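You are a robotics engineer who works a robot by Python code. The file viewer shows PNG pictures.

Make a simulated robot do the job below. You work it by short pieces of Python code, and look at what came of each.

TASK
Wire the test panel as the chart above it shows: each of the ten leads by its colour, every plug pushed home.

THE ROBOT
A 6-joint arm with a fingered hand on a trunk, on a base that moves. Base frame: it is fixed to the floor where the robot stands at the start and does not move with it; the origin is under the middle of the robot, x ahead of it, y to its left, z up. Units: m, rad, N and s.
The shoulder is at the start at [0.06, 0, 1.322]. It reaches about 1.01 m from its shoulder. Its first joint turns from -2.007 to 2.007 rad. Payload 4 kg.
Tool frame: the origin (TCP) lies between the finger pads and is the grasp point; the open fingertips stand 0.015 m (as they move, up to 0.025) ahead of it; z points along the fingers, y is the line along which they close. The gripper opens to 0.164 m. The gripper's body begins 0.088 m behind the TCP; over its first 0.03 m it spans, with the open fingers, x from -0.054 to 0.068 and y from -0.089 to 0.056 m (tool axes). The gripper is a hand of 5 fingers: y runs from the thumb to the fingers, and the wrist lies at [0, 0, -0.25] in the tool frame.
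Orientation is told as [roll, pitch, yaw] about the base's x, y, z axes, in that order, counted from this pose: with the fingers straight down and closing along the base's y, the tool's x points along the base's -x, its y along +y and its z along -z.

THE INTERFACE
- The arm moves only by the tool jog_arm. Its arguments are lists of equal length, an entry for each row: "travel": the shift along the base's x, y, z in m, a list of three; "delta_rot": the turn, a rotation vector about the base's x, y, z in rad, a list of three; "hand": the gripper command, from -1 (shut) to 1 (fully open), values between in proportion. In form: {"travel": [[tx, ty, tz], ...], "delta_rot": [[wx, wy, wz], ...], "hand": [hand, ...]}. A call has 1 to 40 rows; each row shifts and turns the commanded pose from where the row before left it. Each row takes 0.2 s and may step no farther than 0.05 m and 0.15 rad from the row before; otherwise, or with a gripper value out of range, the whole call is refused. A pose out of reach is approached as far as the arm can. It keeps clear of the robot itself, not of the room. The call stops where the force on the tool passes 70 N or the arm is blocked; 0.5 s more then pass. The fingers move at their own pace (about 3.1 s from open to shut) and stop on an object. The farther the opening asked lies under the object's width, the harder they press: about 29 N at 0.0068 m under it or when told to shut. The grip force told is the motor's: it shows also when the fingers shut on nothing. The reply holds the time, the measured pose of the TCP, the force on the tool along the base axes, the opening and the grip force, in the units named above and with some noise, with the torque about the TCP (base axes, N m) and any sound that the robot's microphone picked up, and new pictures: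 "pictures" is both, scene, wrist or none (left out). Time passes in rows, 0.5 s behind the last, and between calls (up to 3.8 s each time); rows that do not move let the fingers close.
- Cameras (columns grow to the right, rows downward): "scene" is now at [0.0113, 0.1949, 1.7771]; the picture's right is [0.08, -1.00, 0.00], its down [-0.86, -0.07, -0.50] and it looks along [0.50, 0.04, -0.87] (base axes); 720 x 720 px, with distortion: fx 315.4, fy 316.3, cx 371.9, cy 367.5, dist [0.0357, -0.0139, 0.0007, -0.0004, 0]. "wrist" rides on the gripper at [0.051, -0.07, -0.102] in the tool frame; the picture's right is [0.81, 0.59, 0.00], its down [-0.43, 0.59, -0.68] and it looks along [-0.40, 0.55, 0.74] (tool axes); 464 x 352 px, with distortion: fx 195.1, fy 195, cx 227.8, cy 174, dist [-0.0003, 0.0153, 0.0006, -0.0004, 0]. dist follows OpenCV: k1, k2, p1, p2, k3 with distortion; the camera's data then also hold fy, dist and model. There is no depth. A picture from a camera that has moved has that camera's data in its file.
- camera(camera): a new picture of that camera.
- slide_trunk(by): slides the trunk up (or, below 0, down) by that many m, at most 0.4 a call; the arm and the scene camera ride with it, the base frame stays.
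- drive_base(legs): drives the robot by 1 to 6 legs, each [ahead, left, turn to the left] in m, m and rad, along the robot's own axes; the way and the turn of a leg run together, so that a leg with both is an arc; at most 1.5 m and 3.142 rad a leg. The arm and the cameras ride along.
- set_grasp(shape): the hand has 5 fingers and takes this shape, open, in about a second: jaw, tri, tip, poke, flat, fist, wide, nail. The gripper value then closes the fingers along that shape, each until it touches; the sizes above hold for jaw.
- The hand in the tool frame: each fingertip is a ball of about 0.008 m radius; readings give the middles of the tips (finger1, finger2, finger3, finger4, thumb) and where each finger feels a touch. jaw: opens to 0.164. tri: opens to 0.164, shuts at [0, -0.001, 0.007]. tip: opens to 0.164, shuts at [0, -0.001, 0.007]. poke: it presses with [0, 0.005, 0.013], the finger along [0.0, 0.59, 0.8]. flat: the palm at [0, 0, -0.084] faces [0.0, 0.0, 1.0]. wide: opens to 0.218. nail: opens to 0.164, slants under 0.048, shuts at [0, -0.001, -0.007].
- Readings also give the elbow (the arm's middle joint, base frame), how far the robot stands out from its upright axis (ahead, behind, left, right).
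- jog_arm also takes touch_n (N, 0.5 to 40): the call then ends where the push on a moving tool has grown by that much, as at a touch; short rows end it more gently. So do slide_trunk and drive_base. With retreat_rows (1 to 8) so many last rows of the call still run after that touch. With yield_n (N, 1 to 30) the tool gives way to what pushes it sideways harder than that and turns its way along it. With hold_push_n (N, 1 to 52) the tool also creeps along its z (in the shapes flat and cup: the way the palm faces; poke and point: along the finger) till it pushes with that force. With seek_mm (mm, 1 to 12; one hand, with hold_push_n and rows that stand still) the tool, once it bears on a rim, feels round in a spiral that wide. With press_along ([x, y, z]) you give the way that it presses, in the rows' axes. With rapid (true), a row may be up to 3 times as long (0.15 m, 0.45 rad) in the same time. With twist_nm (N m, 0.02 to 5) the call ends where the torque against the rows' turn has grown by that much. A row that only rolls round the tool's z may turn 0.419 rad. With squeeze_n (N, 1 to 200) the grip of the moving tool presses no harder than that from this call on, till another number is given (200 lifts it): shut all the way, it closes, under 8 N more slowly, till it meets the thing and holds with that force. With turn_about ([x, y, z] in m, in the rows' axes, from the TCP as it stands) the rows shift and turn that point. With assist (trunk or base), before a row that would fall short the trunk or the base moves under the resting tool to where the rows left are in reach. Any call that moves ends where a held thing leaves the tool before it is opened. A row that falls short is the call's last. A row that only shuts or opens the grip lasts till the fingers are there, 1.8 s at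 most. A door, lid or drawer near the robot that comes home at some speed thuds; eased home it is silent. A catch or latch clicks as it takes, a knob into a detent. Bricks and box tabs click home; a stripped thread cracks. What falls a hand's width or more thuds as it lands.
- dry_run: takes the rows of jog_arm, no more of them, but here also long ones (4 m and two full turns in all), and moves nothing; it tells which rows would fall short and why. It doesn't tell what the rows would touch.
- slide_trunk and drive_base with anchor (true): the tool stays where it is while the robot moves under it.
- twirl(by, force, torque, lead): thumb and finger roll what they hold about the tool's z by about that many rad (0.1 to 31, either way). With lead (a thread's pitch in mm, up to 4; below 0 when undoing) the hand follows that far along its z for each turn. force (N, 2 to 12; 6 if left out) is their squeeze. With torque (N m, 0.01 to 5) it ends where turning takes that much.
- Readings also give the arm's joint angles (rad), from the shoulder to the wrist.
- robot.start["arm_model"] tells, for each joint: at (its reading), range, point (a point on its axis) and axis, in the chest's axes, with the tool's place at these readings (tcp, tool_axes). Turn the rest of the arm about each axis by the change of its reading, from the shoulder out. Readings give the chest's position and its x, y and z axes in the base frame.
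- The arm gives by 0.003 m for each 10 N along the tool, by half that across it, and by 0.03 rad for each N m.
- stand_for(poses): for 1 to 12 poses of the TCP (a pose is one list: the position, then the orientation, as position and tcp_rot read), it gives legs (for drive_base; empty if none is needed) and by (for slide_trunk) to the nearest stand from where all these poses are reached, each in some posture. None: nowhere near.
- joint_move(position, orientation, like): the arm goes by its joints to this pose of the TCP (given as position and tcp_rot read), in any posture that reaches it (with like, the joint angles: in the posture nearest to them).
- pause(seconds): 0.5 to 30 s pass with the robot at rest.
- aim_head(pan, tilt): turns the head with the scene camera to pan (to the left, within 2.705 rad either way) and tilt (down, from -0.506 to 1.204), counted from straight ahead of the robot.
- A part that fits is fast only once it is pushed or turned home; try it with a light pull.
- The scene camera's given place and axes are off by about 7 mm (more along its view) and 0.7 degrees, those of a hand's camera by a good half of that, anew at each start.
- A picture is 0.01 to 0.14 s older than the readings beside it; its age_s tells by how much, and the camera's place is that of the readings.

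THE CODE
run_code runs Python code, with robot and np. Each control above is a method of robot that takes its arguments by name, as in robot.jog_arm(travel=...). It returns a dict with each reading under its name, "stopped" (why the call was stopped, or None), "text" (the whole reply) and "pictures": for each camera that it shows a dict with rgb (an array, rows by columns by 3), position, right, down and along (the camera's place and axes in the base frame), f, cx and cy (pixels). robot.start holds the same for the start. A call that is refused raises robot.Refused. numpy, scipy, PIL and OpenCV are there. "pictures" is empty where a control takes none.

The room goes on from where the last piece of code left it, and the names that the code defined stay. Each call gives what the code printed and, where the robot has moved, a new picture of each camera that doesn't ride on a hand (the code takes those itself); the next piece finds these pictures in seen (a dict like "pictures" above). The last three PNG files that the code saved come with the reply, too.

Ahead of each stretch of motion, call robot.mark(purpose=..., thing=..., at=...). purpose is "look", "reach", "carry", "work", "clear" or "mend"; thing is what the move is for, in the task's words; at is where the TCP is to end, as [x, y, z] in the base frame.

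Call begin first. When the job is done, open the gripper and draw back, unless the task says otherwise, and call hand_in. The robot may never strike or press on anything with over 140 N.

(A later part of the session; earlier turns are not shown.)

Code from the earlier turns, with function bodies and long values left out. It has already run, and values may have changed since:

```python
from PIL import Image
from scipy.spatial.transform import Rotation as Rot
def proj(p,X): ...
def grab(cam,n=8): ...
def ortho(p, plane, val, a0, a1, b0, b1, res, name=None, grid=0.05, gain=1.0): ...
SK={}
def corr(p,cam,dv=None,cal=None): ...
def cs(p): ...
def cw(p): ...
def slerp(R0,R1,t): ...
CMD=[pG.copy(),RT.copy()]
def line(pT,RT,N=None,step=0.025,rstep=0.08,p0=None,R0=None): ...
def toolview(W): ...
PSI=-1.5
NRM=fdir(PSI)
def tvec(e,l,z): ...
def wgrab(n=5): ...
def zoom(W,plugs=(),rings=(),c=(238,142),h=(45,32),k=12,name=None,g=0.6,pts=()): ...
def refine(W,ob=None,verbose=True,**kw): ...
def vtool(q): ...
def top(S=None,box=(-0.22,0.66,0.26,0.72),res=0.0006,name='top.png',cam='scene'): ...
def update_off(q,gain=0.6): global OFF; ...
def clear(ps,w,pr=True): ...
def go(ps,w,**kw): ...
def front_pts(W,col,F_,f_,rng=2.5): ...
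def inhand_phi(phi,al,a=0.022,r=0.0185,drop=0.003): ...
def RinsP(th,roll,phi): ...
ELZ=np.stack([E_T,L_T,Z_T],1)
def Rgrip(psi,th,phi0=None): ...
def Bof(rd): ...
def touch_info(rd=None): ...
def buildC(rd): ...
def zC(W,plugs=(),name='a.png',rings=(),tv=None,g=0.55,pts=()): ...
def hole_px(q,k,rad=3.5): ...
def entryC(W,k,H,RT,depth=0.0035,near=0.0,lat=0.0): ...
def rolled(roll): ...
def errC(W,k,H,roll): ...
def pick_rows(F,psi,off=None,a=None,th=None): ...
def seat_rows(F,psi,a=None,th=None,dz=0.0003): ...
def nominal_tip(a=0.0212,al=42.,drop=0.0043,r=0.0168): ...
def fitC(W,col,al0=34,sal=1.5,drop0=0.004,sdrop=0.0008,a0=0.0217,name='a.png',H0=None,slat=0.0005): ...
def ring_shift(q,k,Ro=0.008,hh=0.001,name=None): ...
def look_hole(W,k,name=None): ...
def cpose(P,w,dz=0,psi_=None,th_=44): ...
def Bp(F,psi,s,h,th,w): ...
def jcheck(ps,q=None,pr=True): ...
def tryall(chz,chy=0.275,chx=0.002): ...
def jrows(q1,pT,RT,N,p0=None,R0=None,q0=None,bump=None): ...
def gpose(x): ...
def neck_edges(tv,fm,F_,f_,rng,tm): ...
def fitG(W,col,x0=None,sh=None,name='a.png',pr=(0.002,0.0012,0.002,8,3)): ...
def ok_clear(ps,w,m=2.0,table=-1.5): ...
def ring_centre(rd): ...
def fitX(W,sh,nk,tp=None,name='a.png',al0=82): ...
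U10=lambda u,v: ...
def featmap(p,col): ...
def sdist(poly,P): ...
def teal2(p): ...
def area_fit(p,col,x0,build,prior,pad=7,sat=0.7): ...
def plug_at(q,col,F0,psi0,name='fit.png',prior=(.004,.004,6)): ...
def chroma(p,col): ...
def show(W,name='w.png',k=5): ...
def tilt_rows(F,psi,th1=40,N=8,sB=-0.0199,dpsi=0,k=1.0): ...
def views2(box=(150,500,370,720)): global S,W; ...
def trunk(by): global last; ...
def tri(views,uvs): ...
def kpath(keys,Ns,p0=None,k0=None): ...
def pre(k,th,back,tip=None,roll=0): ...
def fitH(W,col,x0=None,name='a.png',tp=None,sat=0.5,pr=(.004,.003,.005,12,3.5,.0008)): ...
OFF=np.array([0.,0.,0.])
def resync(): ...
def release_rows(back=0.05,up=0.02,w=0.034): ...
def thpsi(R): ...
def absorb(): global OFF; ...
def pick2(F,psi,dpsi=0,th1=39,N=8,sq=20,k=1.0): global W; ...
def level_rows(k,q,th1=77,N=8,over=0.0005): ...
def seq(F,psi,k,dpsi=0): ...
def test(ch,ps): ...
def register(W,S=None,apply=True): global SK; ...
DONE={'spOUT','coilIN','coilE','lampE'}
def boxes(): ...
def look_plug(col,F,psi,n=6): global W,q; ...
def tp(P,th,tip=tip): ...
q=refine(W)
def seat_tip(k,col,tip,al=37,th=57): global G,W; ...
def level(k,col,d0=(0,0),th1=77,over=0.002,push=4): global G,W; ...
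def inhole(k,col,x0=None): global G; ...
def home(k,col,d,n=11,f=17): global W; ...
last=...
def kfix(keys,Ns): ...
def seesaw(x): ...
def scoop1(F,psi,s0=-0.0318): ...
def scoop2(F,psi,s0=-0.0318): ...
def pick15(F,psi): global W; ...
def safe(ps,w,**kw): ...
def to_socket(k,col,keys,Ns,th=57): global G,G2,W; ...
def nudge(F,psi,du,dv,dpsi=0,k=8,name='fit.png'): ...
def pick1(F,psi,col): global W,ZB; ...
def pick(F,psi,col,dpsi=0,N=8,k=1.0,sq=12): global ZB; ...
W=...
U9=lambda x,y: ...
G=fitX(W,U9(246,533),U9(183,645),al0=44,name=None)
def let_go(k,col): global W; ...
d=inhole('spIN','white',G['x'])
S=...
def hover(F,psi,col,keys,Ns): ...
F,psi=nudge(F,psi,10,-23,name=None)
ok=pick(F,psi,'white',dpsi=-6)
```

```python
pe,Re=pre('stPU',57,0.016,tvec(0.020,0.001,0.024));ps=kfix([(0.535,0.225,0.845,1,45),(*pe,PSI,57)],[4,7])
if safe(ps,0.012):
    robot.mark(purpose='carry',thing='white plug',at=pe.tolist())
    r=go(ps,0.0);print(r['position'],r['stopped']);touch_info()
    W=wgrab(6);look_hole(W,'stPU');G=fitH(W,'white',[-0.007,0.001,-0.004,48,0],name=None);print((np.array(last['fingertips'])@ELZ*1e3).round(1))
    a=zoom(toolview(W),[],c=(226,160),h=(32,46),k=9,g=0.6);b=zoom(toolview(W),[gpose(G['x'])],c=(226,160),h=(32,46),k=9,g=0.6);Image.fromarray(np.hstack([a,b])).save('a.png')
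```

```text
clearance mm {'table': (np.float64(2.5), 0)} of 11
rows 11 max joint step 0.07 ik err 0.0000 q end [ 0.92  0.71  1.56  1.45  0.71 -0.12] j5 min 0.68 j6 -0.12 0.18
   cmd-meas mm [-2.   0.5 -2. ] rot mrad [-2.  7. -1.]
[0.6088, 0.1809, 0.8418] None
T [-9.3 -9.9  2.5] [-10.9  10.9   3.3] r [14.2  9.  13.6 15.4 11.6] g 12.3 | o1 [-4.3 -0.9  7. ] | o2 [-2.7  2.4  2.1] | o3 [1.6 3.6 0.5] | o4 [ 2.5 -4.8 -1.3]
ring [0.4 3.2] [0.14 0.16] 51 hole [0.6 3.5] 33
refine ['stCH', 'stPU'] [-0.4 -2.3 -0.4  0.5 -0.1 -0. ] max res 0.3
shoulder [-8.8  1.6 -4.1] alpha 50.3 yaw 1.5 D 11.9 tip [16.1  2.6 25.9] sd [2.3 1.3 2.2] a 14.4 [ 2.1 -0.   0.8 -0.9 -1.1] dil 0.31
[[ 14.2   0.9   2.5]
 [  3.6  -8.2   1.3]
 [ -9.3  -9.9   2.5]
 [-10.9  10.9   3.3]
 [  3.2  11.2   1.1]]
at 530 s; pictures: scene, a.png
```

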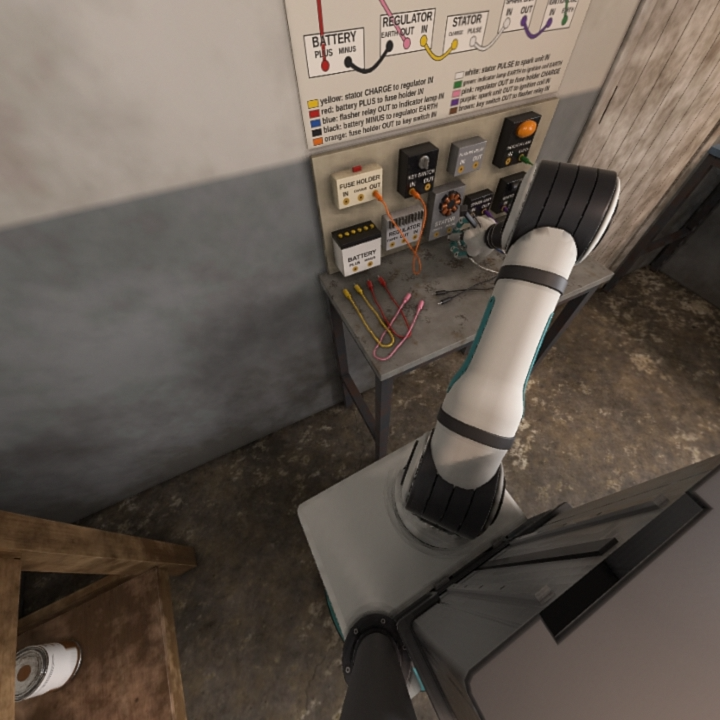

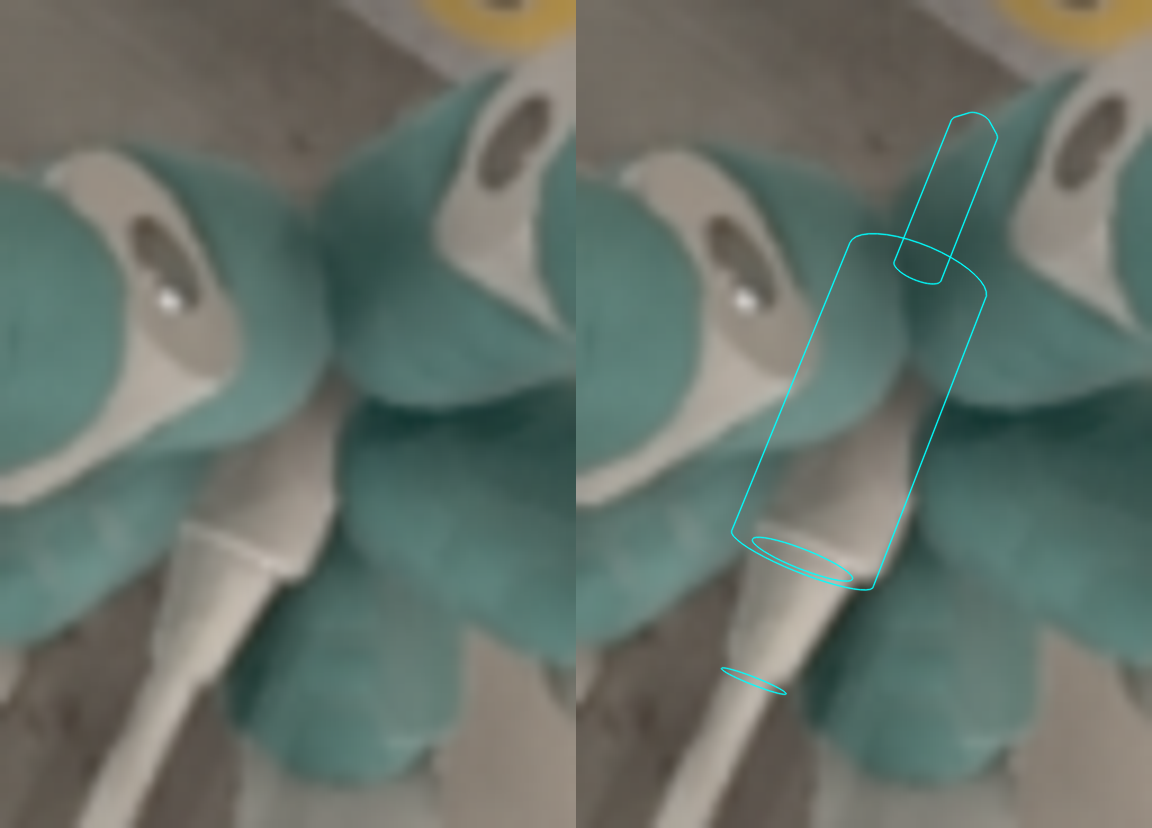

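```python
G=fitX(W,U9(240,551),U9(180,675),al0=45,name=None);tip=G['tip']+tvec(0.0008,0,-0.0002)
if seat_tip('stPU','white',tip,al=G['al'],th=58):
    Image.open('a.png').save('b.png')
    fl=level('stPU','white',over=0.003,th1=73);print(fl)
```

```text
shoulder [-8.2  0.9 -3.2] alpha 45.0 yaw 0.2 D 11.5 tip [19.4  1.1 24.4] a 15.3 [ 0.2 -1.1  0.4  0.4 -0.2 -0.4 -0.3  0.3 -0.1]
clearance mm {'stCH': (np.float64(5.9), 6), 'statorcoil': (np.float64(2.2), 6), 'table': (np.float64(9.6), 2)} of 7
rows 7 max joint step 0.01 ik err 0.0000 q end [ 0.9   0.74  1.51  1.47  0.71 -0.12] j5 min 0.71 j6 -0.14 -0.12
   cmd-meas mm [ 0.   1.2 -2.4] rot mrad [ 1. -2. -3.]
[0.6219, 0.1785, 0.8402] [0.0, -0.7, -0.2] stopped in row 6: 
T [-9.3 -9.9  2.5] [-10.9  10.9   3.3] r [14.2  9.  13.6 15.4 11.5] g 12.1 | o1 [-3.9 -1.1  7.6] | o2 [-2.8  2.9  1. ] | o3 [-0.6  4.2  0.3] | o4 [ 2.8 -4.  -1.1] | o5 [-2.4 -2.4  0.7]
ring [4.1 1.6] [0.28 0.18] 26 hole [ 1.1 -0.6] 9
refine ['stCH', 'stPU'] [-2.5 -0.9  0.5  0.2 -0.4 -0.2] max res 0.9
tip: in 0.6 up -1.4 left 0.4 | if on the face: up -0.5 left 0.8 | if at hole height: in -0.4 left 1.0 | B back 33.5 up -15.4 left -0.3 | plug pitch 12.9 yaw 0.1
shift [0.  0.1 7.1]
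   cmd-meas mm [0. 0. 0.] rot mrad [-4. -8.  1.]
[0.6234, 0.1786, 0.8472] [-3.3, 0.0, -0.8] None 0.0253
T [ -8.9 -10.    3.7] [-9.7 10.4  2.2] r [10.8  9.  13.4 14.2 11.4] g 11.7 | o2 [-2.7  3.8  0.9] | o3 [ 3.2  3.6 -1.2] | o4 [ 3.6 -3.5 -0.5]
ring [2.4 3.1] [0.27 0.17] 18 hole [-0.3 -1.2] 3
refine ['stPU'] [-1.6 -2.1 -0.2  0.4 -0.4 -0.1] max res 0.5
shoulder [-6.6  0.7 -5.9] alpha 65.9 yaw 0.6 D 11.9 tip [ 9.3  1.2 29.7] sd [2.5 1.3 1.2] a 15.2 [ 1.  -0.9  0.7 -0.6 -0. ] dil 0.12
tip: in 2.1 up 1.4 left 0.9 | if on the face: up 3.3 left 1.8 | if at hole height: in 3.7 left 0.1 | B back 29.0 up -8.1 left 0.0 | plug pitch 6.8 yaw 0.4
True
at 534 s; pictures: scene, b.png, a.png
```

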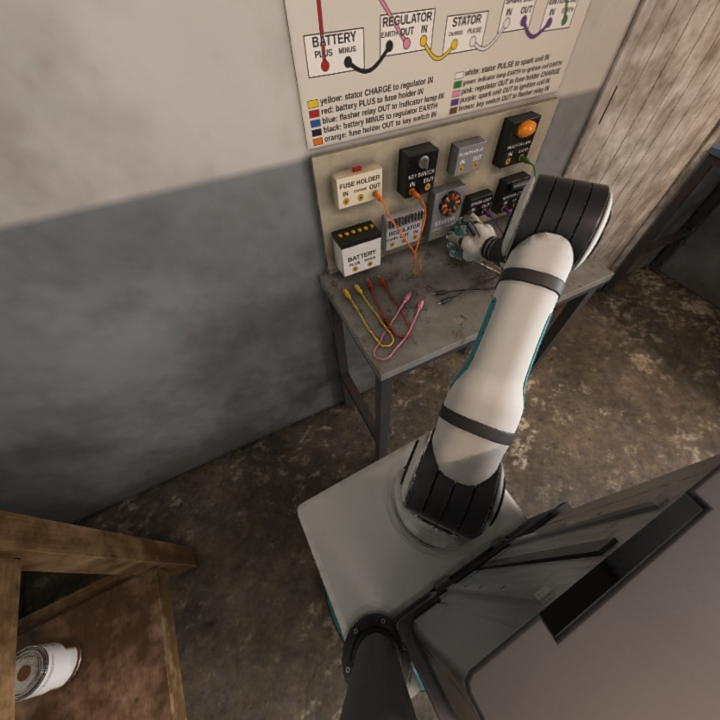

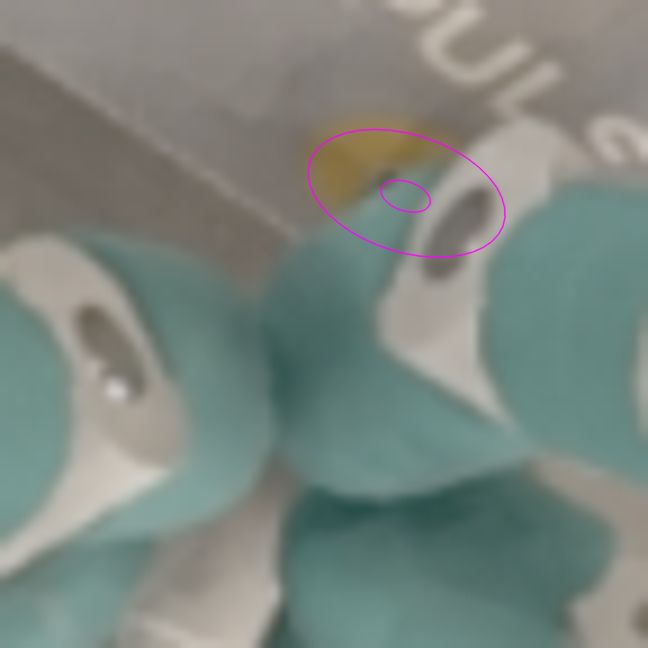

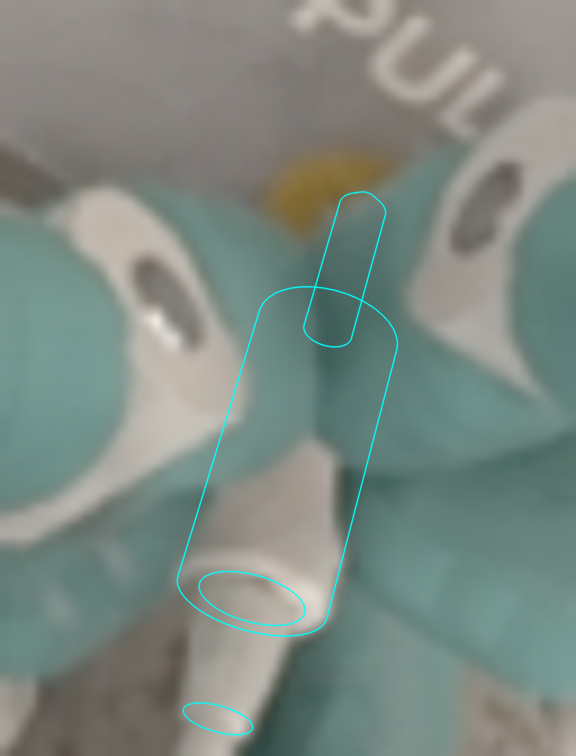

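```python
d=inhole('stPU','white',G['x']);print(d)
if np.linalg.norm(d)<0.0055 and home('stPU','white',d*0.85):
    CMD[0]=CMD[0]
    def release_rows(up=0.004):
        p0,R0=CMD[0].copy(),CMD[1].copy();R1=Rot.from_rotvec(np.radians(2.5)*np.cross([0,0,1.],NRM)).as_matrix()@R0
        return [(p0-0.003*NRM,R0),(p0-0.007*NRM,R0),(p0-0.017*NRM+[0,0,0.001],slerp(R0,R1,0.4)),(p0-0.032*NRM+[0,0,up],R1)]
    print(thpsi(release_rows()[-1][1]))
    let_go('stPU','white');S,_=top(box=(0.0,0.6,0.29,0.68),res=0.0006)
```

```text
shoulder [-6.2  1.  -6.3] alpha 68.9 yaw -1.0 D 11.9 tip [ 7.8  0.3 30.1] sd [0.4 0.3 0.7] a 15.2 [ 1.2 -1.   0.7 -0.6 -0. ] dil 0.10
shoulder back 36.9 up -2.4 left 0.8
[-0.     -0.0008  0.0024]
   cmd-meas mm [0. 0. 0.] rot mrad [ 1. 13.  3.]
[0.6359, 0.1786, 0.8484] [-14.4, 2.9, -0.8] None HEARD snap
T [-8.5 -9.6  2.4] [-8.6 10.   2.7] r [10.6  9.1 12.9 13.2 10.6] g 15.7 | o2 [-0.9  3.9  1.4] | o3 [ 3.5  3.9 -1.3] | o4 [ 2.8 -4.1 -1.8] | o5 [-1.9 -4.6 -0.6]
(np.float64(-1.496656390935759), np.float64(70.10489964964036))
   cmd-meas mm [-2.9  0.5 -1.5] rot mrad [-3.  9.  1.]
[0.6121, 0.178, 0.8541] [0.1, -0.7, 0.6]
at 538 s; pictures: scene, a.png, b.png, top.png
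```

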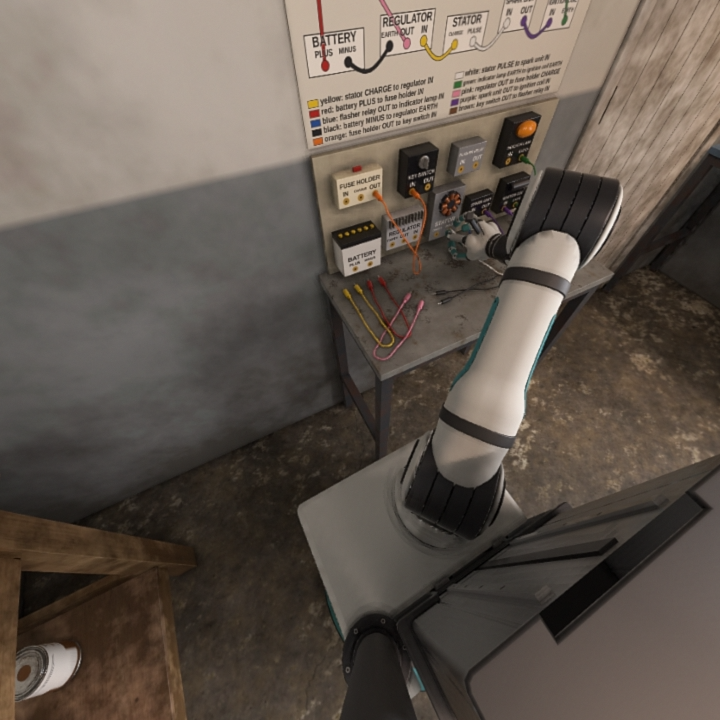

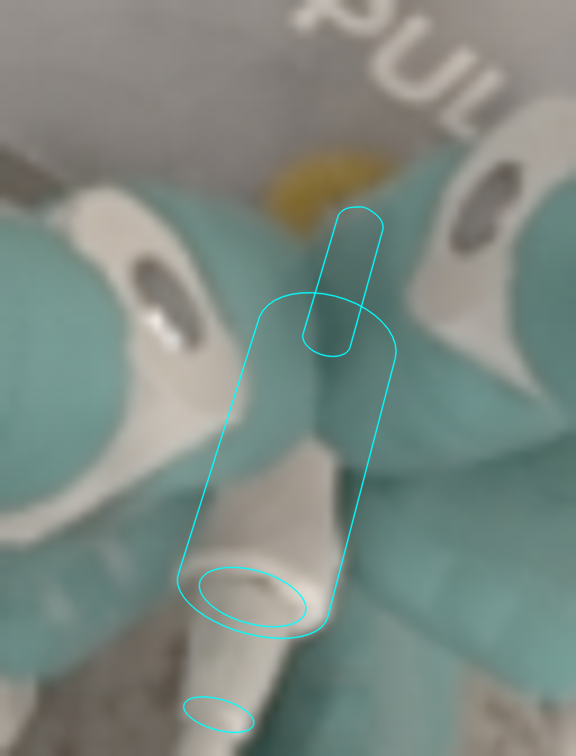

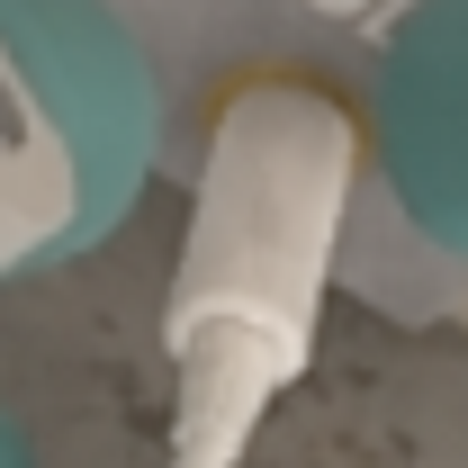

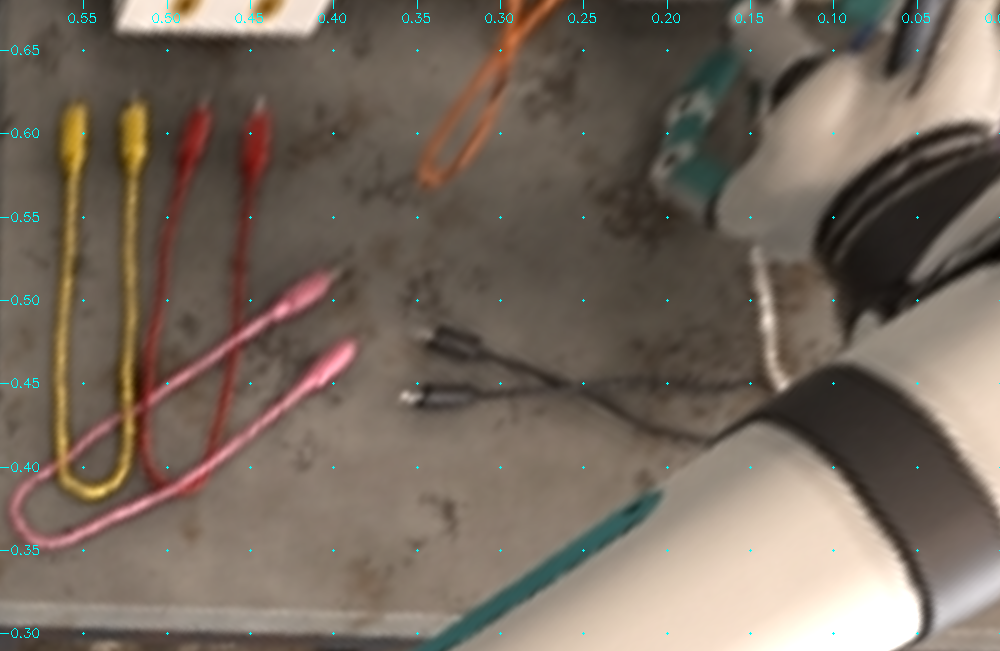

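```python
S=grab('scene',16);ortho(corr(S,'scene'),'z',0.803,0.42,0.61,0.33,0.52,0.0002,'top.png',gain=1.5);
```

```text
at 538 s; pictures: top.png
```

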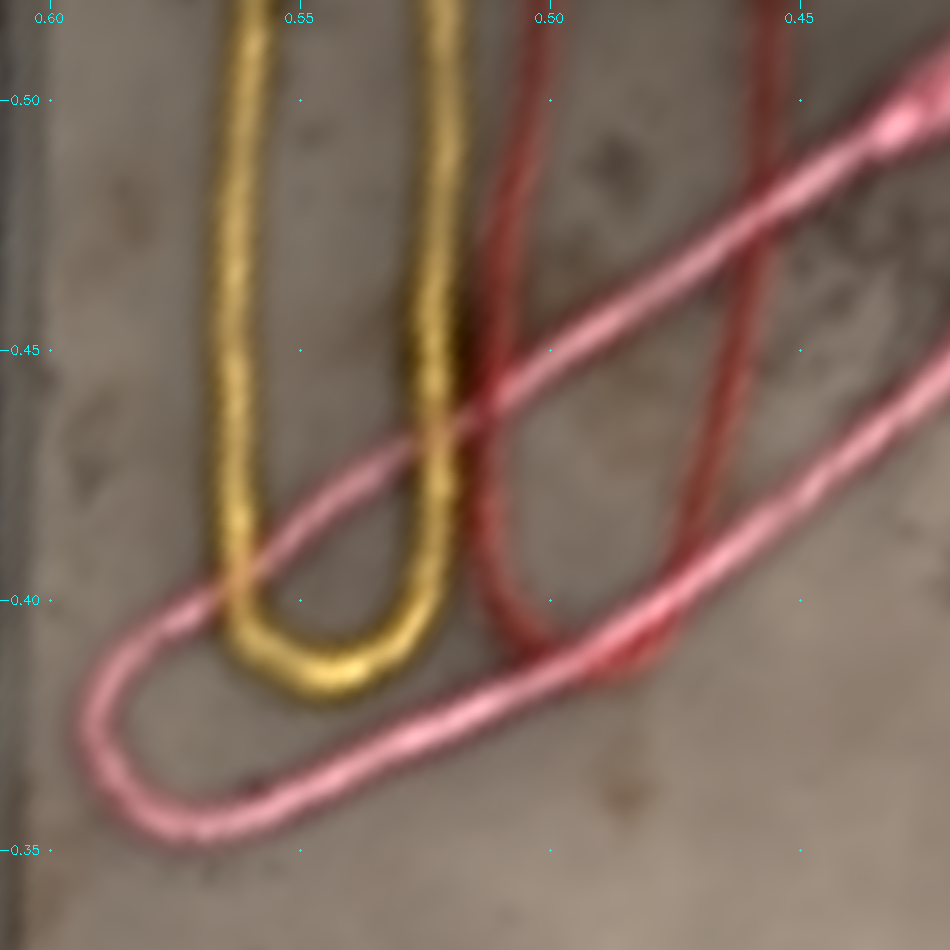

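```python
def look_plug(col,F,psi,n=8):
    global W,q,OFF
    W=wgrab(n);q=cw(W);P,R=vtool(q);dz=P[2]-CMD[0][2]
    update_off(q,1.0);absorb();CMD[1]=slerp(CMD[1],R,0.5)
    return plug_at(q,col,F,psi)
F,psi=plug_at(corr(S,'scene'),'pink',np.array([0.472,0.388]),-48,name=None)
F,psi=hover(F,psi,'pink',[(0.565,0.185,0.885,-1,62),(0.49,0.27,0.91,-8,33),(0.462,0.38,0.875,-38,10)],[4,7,7,5])
```

```text
plug pink [0.4687 0.3936 0.804 ] -49.3 sd [0.0006 0.0006 1.5324] (0.07, np.float64(0.99))
clearance mm {'statorcoil': (np.float64(11.6), 0)} of 23
rows 23 max joint step 0.22 ik err 0.0000 q end [ 0.52  0.25  1.96 -0.04  0.85  2.25] j5 min 0.66 j6 -0.41 2.25
   cmd-meas mm [ 2.3 -0.2  1.7] rot mrad [8. 6. 0.]
[0.4576, 0.404, 0.8371] None 0.024 0.0062
vis-cmd [-0.4  0.2 -1. ] OFF [-0.4  0.2 -1. ]
plug pink [0.4695 0.3953 0.804 ] -51.6 sd [0.0001 0.0001 0.3744] (0.22, np.float64(1.45))
at 544 s; pictures: scene, fit.png
```

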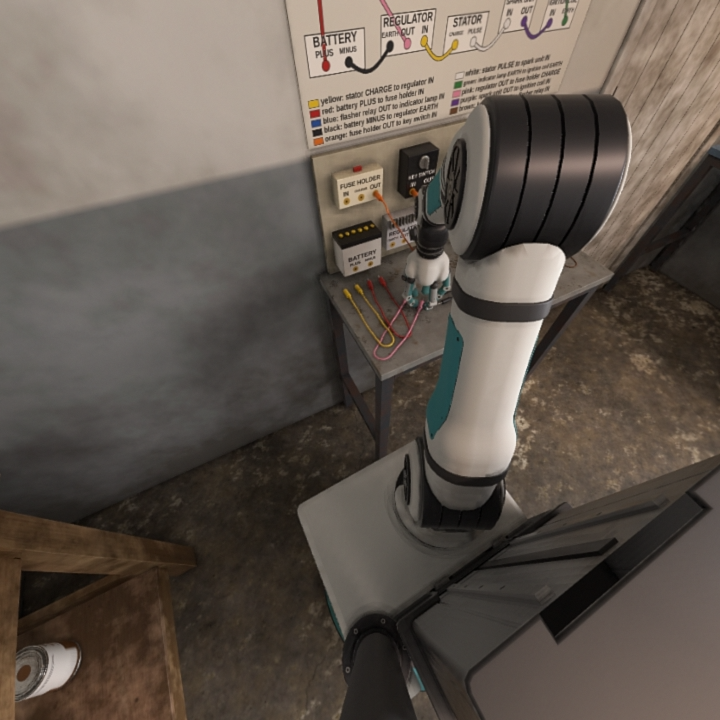

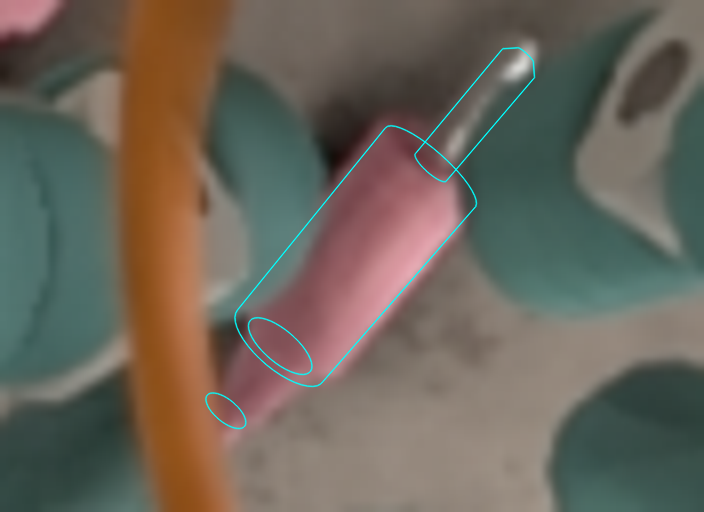

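```python
Image.fromarray(np.clip(255*(W['rgbf']/255)**0.75,0,255).astype(np.uint8)).resize((1160,880),Image.BICUBIC).save('w.png')
S=grab('scene',6);Image.fromarray(np.clip(S['rgbf'][170:330,350:490]*1.3,0,255).astype(np.uint8)).resize((840,960),Image.BICUBIC).save('s.png');print(last['contact_force'])
```

```text
[0.4, -0.5, -0.2]
at 544 s; pictures: w.png, s.png
```

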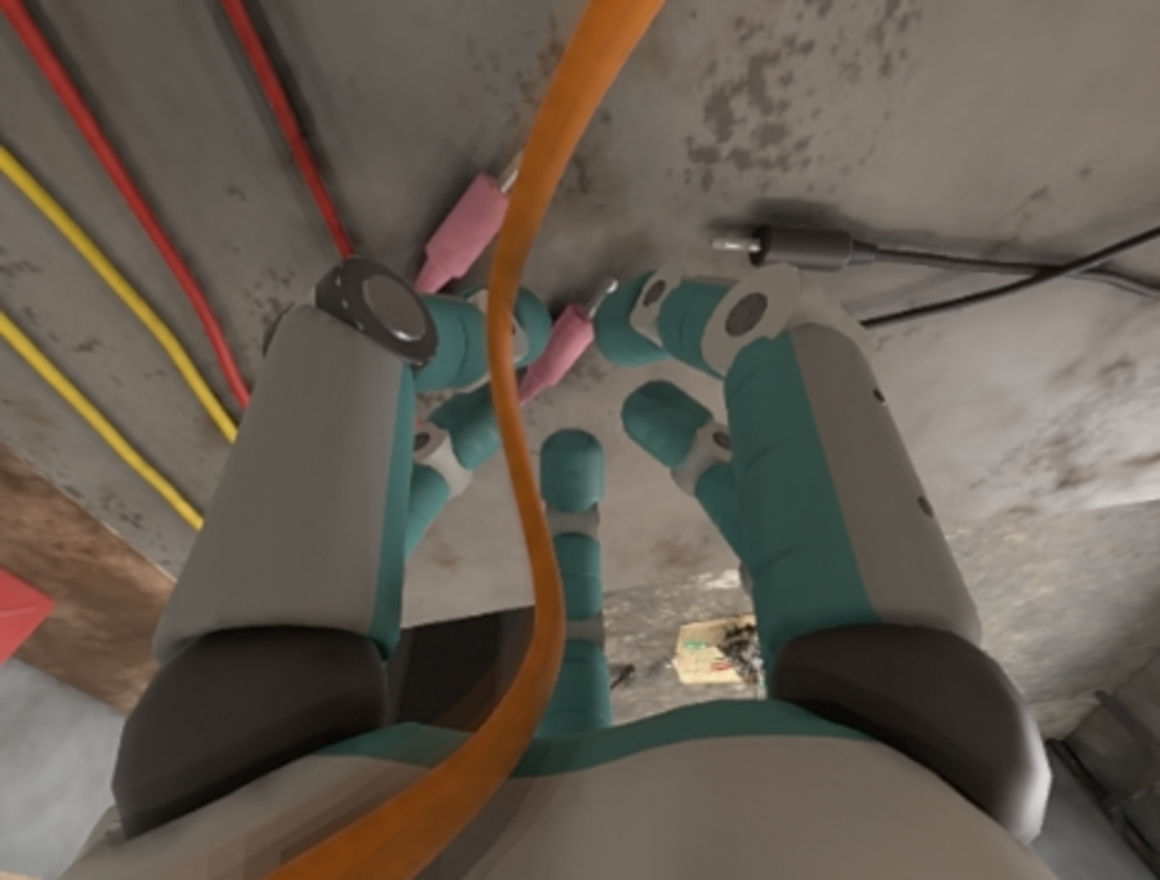

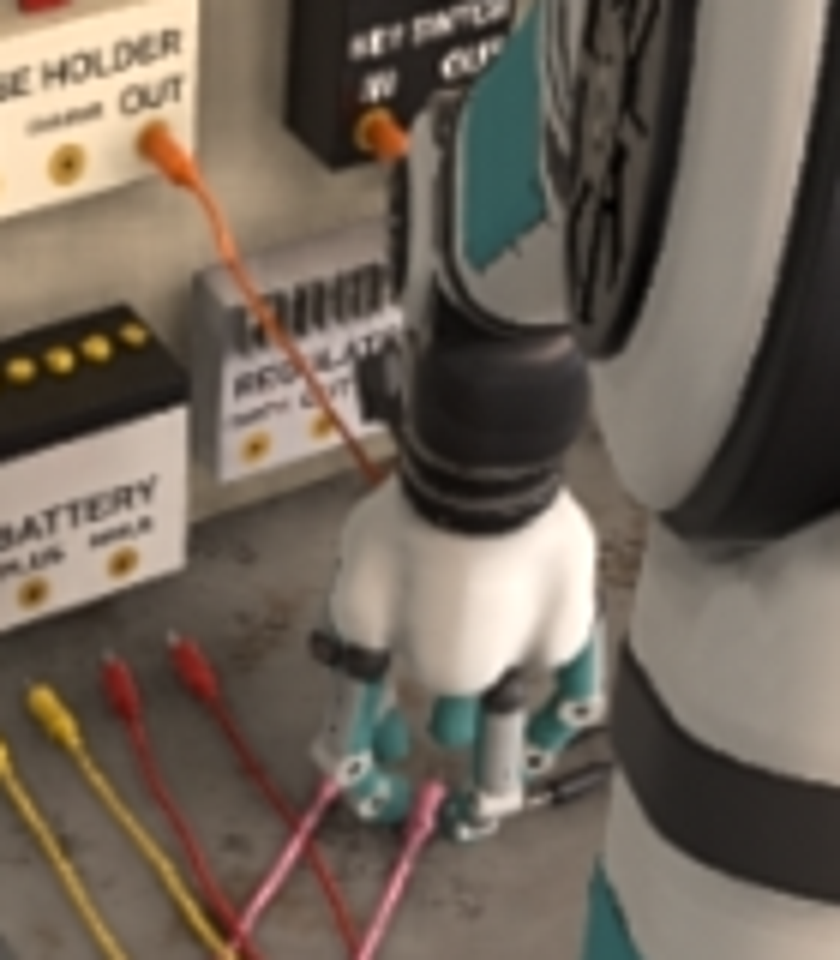

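```python
import inspect
from PIL import Image
S=grab('scene',4);W=wgrab(4)
im=Image.fromarray(S['rgb'].astype(np.uint8));im.resize((1080,1080),Image.LANCZOS).save('scene.png')
c=proj(S,np.array([0.52,0.40,0.88]));print(c)
x0,y0=int(c[0]-110),int(c[1]-110)
im.crop((x0,y0,x0+220,y0+220)).resize((1100,1100),Image.BICUBIC).save('scenez.png')
Image.fromarray(W['rgb'].astype(np.uint8)).resize((1160,880),Image.BICUBIC).save('wrist.png')
print(W['position'])
```

```text
[412.2831 270.2954]
[0.5369 0.3919 0.9463]
at 544 s; pictures: scene.png, scenez.png, wrist.png
```

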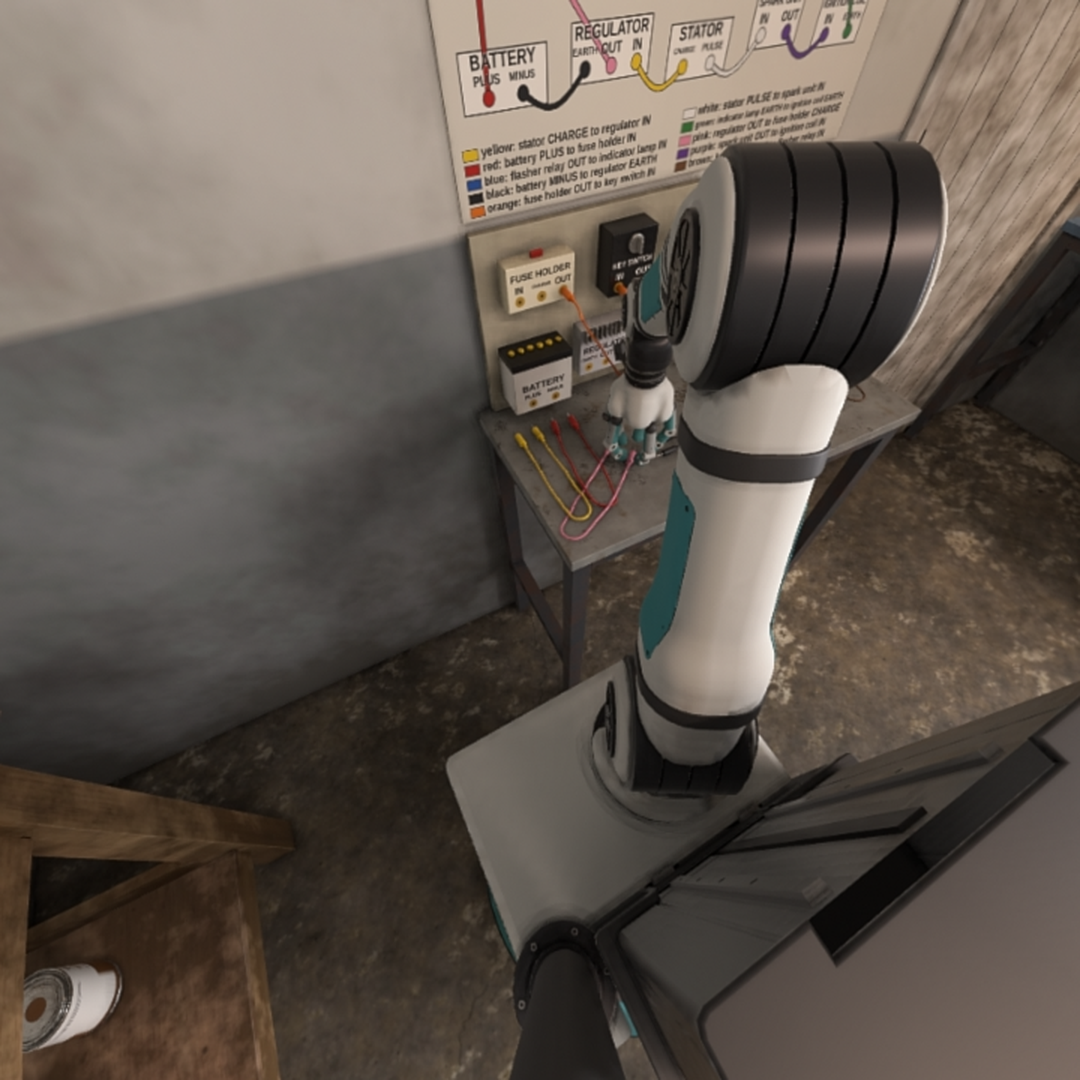

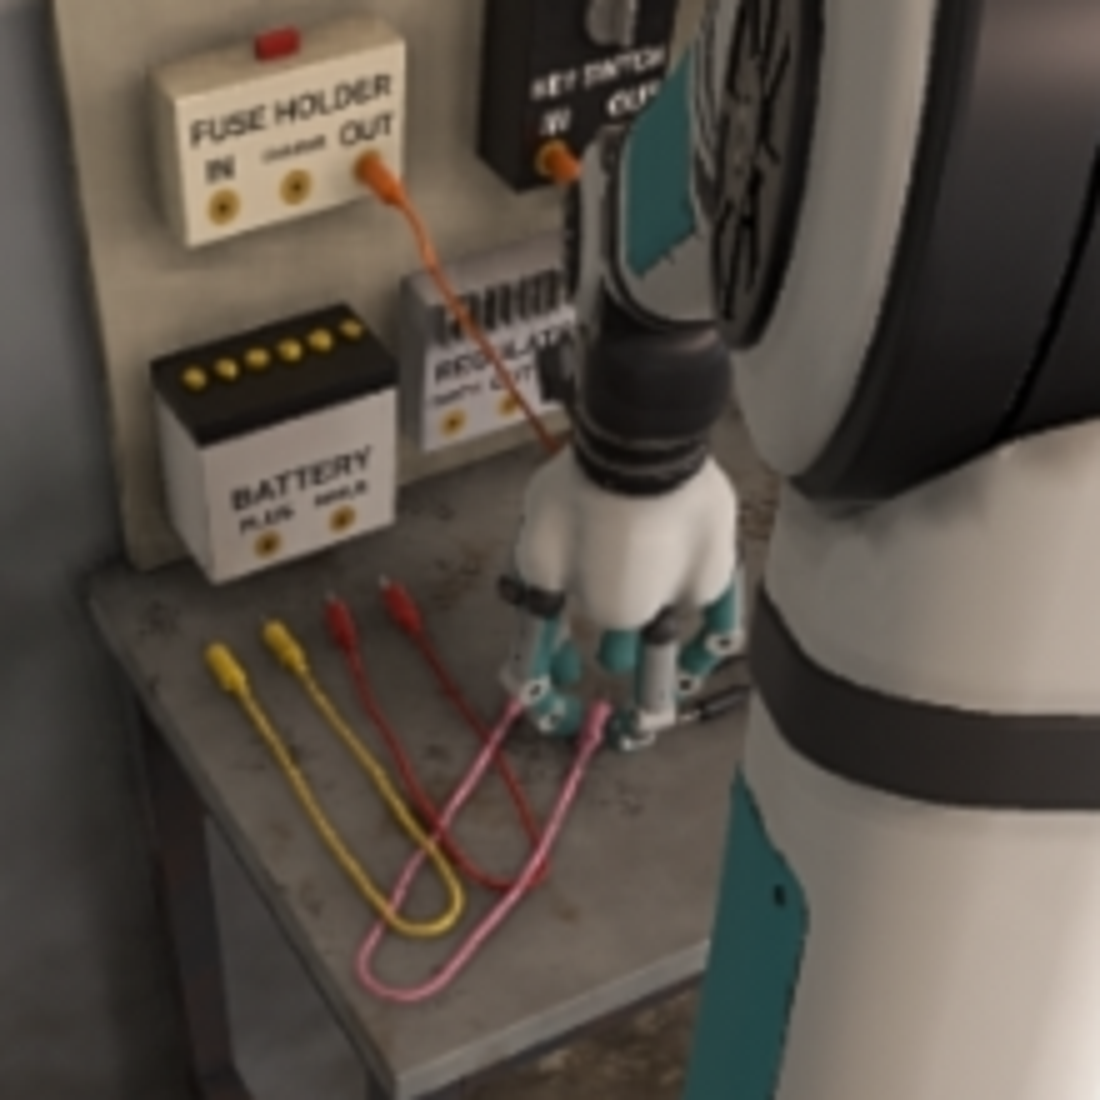

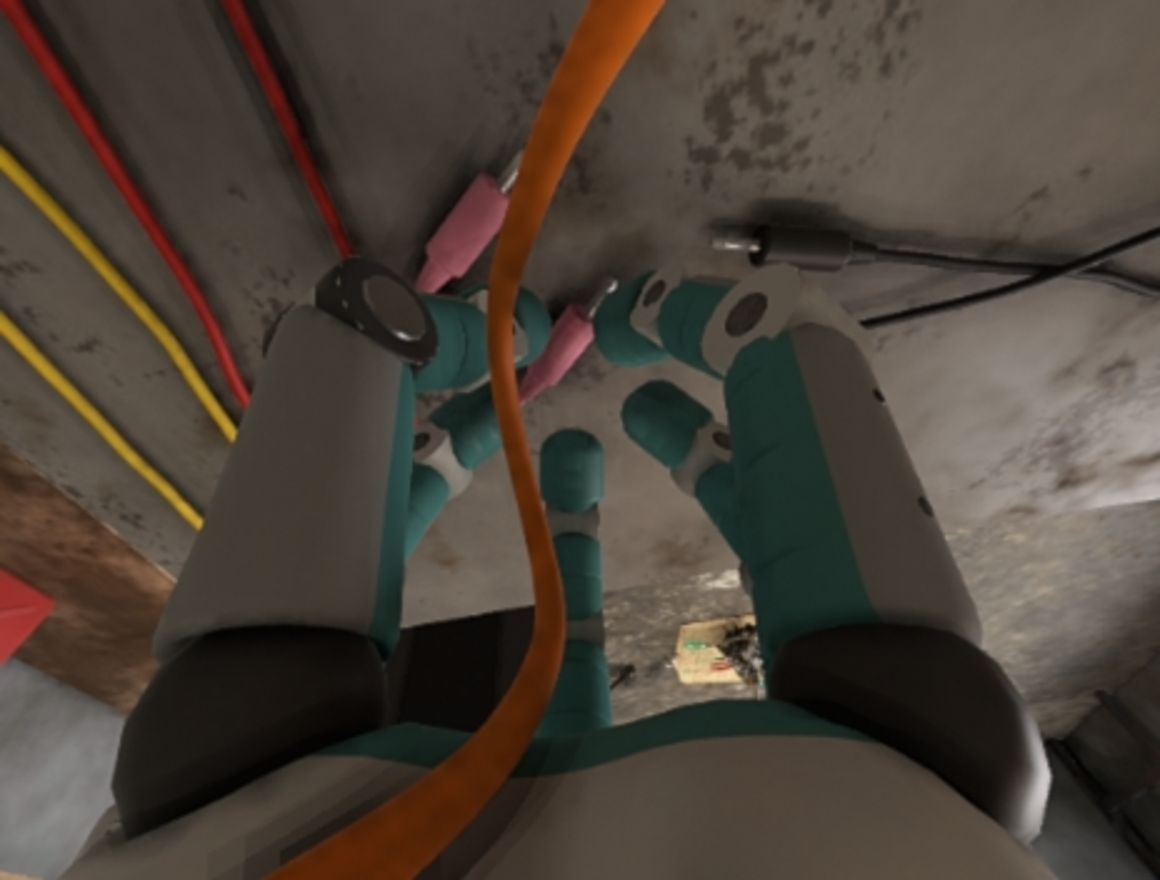

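```python
from PIL import ImageDraw
Sc=corr(S,'scene');q_=cw(W)
def wp(u,v,wpx,d=0.004):
    x=np.array([(u/2.5-227.8)/195.1,(v/2.5-174)/195,1]);z=d*195/(wpx/2.5)*np.linalg.norm(x)**0.5
    return np.array(q_['position'])+z*(x[0]*np.array(q_['right'])+x[1]*np.array(q_['down'])+x[2]*np.array(q_['along']))
pts=[wp(625,0,72),wp(570,110,58),wp(515,240,37),wp(503,350,28),wp(522,480,27),wp(548,620,32),wp(510,740,50),wp(430,820,68),wp(340,880,80)]
print(np.round(pts,3))
k=10;c=(420,250);h=55
im=Image.fromarray(np.clip(S['rgbf']*1.4,0,255).astype(np.uint8)).crop((c[0]-h,c[1]-h,c[0]+h,c[1]+h)).resize((2*h*k,2*h*k),Image.BICUBIC);d=ImageDraw.Draw(im)
def dot(P,col,t=''):
    u=(proj(Sc,np.array(P))+0.5-[c[0]-h,c[1]-h])*k;d.ellipse([u[0]-5,u[1]-5,u[0]+5,u[1]+5],outline=col);d.text((u[0]+7,u[1]-5),t,fill=col)
for i,p in enumerate(pts): dot(p,'cyan',str(i))
dot(q_['position'],'lime','cam')
im.save('scenez.png')
print(SK['fuseOUT'],SK['keyIN'])
```

```text
[[0.537 0.386 0.904]
 [0.532 0.391 0.902]
 [0.52  0.399 0.889]
 [0.504 0.406 0.883]
 [0.488 0.408 0.893]
 [0.48  0.407 0.911]
 [0.491 0.408 0.929]
 [0.498 0.411 0.936]
 [0.501 0.415 0.939]]
[0.6616 0.436  1.0141] [0.6481 0.3378 1.0004]
at 544 s; pictures: scenez.png
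```

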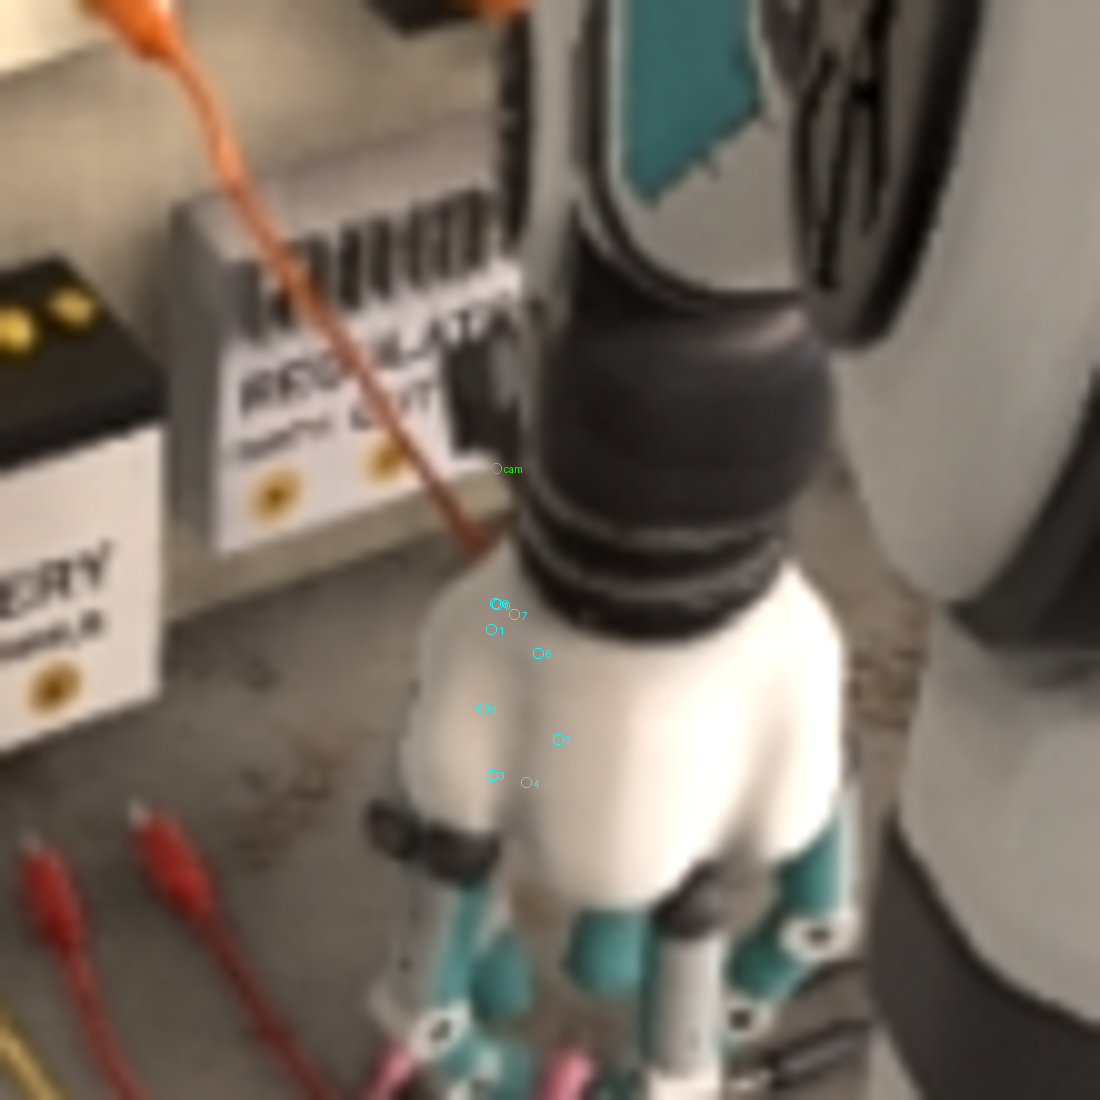

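```python
S=grab('scene',16)
k=18;c=(420,228);h=30
a=np.clip(255*(S['rgbf']/255)**0.6*1.15,0,255)
g=a.mean(2,keepdims=True);a2=np.clip(g+(a-g)*2.0,0,255)
Image.fromarray(a2.astype(np.uint8)).crop((c[0]-h,c[1]-h,c[0]+h,c[1]+h)).resize((2*h*k,2*h*k),Image.LANCZOS).save('scenez.png')
print(last['joint angles'],CMD[0],thpsi(CMD[1]),last['contact_force'])
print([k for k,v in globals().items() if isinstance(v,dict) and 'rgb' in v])
import os;print(sorted(os.listdir('.')))
```

```text
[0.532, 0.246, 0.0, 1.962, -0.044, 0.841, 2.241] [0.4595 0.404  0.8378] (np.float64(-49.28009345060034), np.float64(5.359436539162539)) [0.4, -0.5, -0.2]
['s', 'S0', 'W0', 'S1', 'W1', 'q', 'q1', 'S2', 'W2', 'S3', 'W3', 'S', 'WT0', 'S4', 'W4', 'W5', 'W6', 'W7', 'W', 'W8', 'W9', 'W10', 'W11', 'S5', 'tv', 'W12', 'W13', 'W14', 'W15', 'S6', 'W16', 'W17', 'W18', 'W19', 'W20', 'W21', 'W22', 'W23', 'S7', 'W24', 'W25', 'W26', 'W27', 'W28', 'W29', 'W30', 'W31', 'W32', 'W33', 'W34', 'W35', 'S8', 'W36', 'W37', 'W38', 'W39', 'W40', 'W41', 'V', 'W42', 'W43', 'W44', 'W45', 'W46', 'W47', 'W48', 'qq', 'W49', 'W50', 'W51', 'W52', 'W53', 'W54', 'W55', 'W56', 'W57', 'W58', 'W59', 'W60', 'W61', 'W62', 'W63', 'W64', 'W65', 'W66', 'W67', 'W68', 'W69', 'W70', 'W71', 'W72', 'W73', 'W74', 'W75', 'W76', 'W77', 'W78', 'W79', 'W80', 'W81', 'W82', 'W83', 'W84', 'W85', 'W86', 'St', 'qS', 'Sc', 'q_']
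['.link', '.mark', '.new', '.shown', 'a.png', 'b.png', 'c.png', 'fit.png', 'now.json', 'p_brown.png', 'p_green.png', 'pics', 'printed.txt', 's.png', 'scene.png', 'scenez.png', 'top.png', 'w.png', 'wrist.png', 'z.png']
at 544 s; pictures: scenez.png
```

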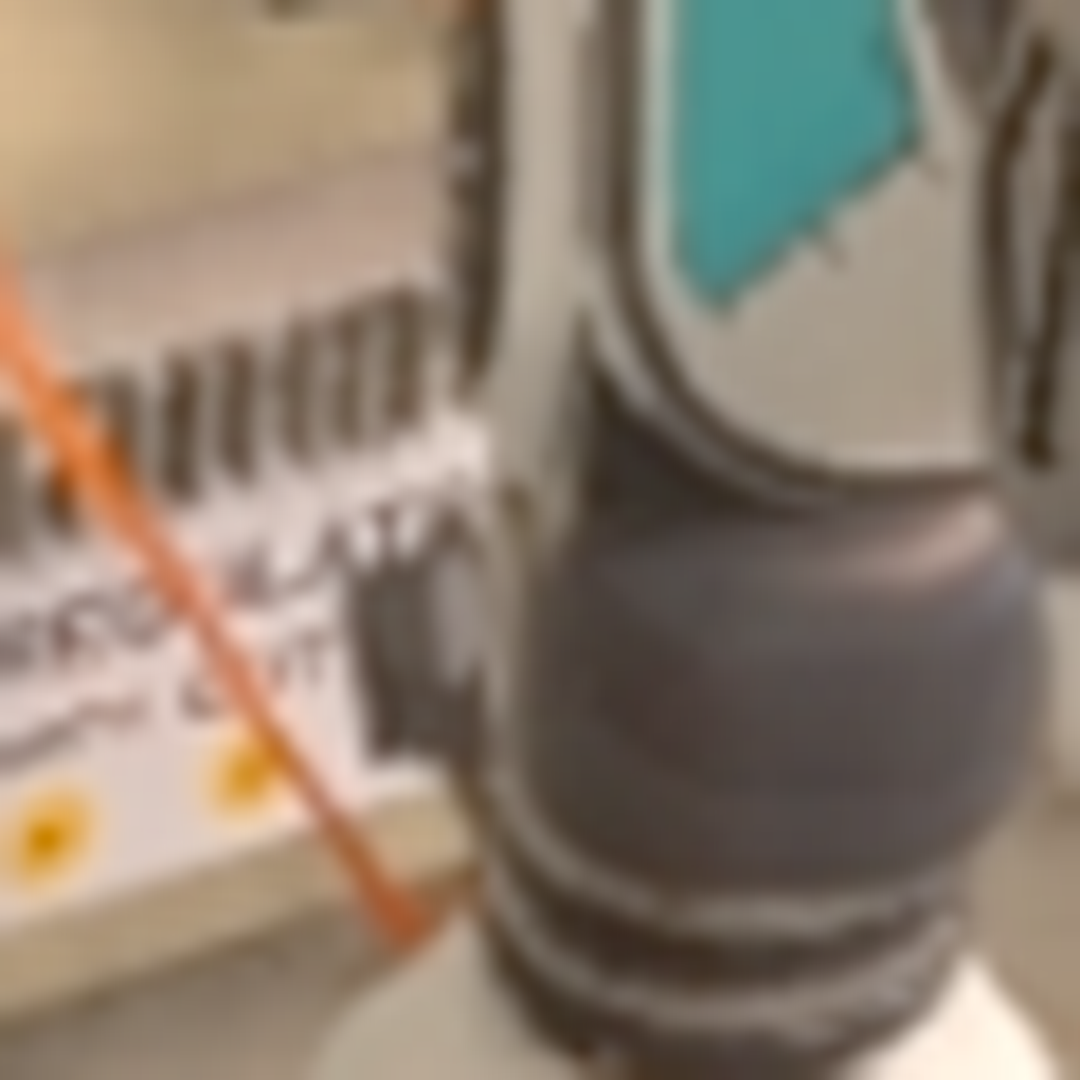

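```python
HOV=(CMD[0].copy(),CMD[1].copy())
pT=CMD[0]+[0.0,-0.015,0.08];ps=line(pT,CMD[1],N=6)
print(safe(ps,0.032))
robot.mark(purpose='mend',thing='orange lead caught on the hand',at=pT.tolist())
r=go(ps,0.032);print(r['position'],r['contact_force'],r['stopped'])
def v3(c3=(0.53,0.39,0.93),h=80):
    global S,W
    S=grab('scene',4);W=wgrab(3);c=proj(S,np.array(c3));x0,y0=int(c[0]-h),int(c[1]-h)
    Image.fromarray(np.clip(255*(S['rgbf']/255)**0.8*1.15,0,255).astype(np.uint8)).crop((x0,y0,x0+2*h,y0+2*h)).resize((1000,1000),Image.BICUBIC).save('s.png')
    Image.fromarray(np.clip(255*(W['rgbf']/255)**0.75,0,255).astype(np.uint8)).resize((928,704),Image.BICUBIC).save('w.png')
v3()
```

```text
clearance mm {} of 6
rows 6 max joint step 0.04 ik err 0.0000 q end [ 0.55  0.17  1.85 -0.04  1.04  2.21] j5 min 0.86 j6 2.21 2.24
True
   cmd-meas mm [-0.1  1.1 -1.4] rot mrad [4. 2. 0.]
[0.4596, 0.3879, 0.9192] [0.2, -0.3, -0.2] None
at 546 s; pictures: scene, s.png, w.png
```

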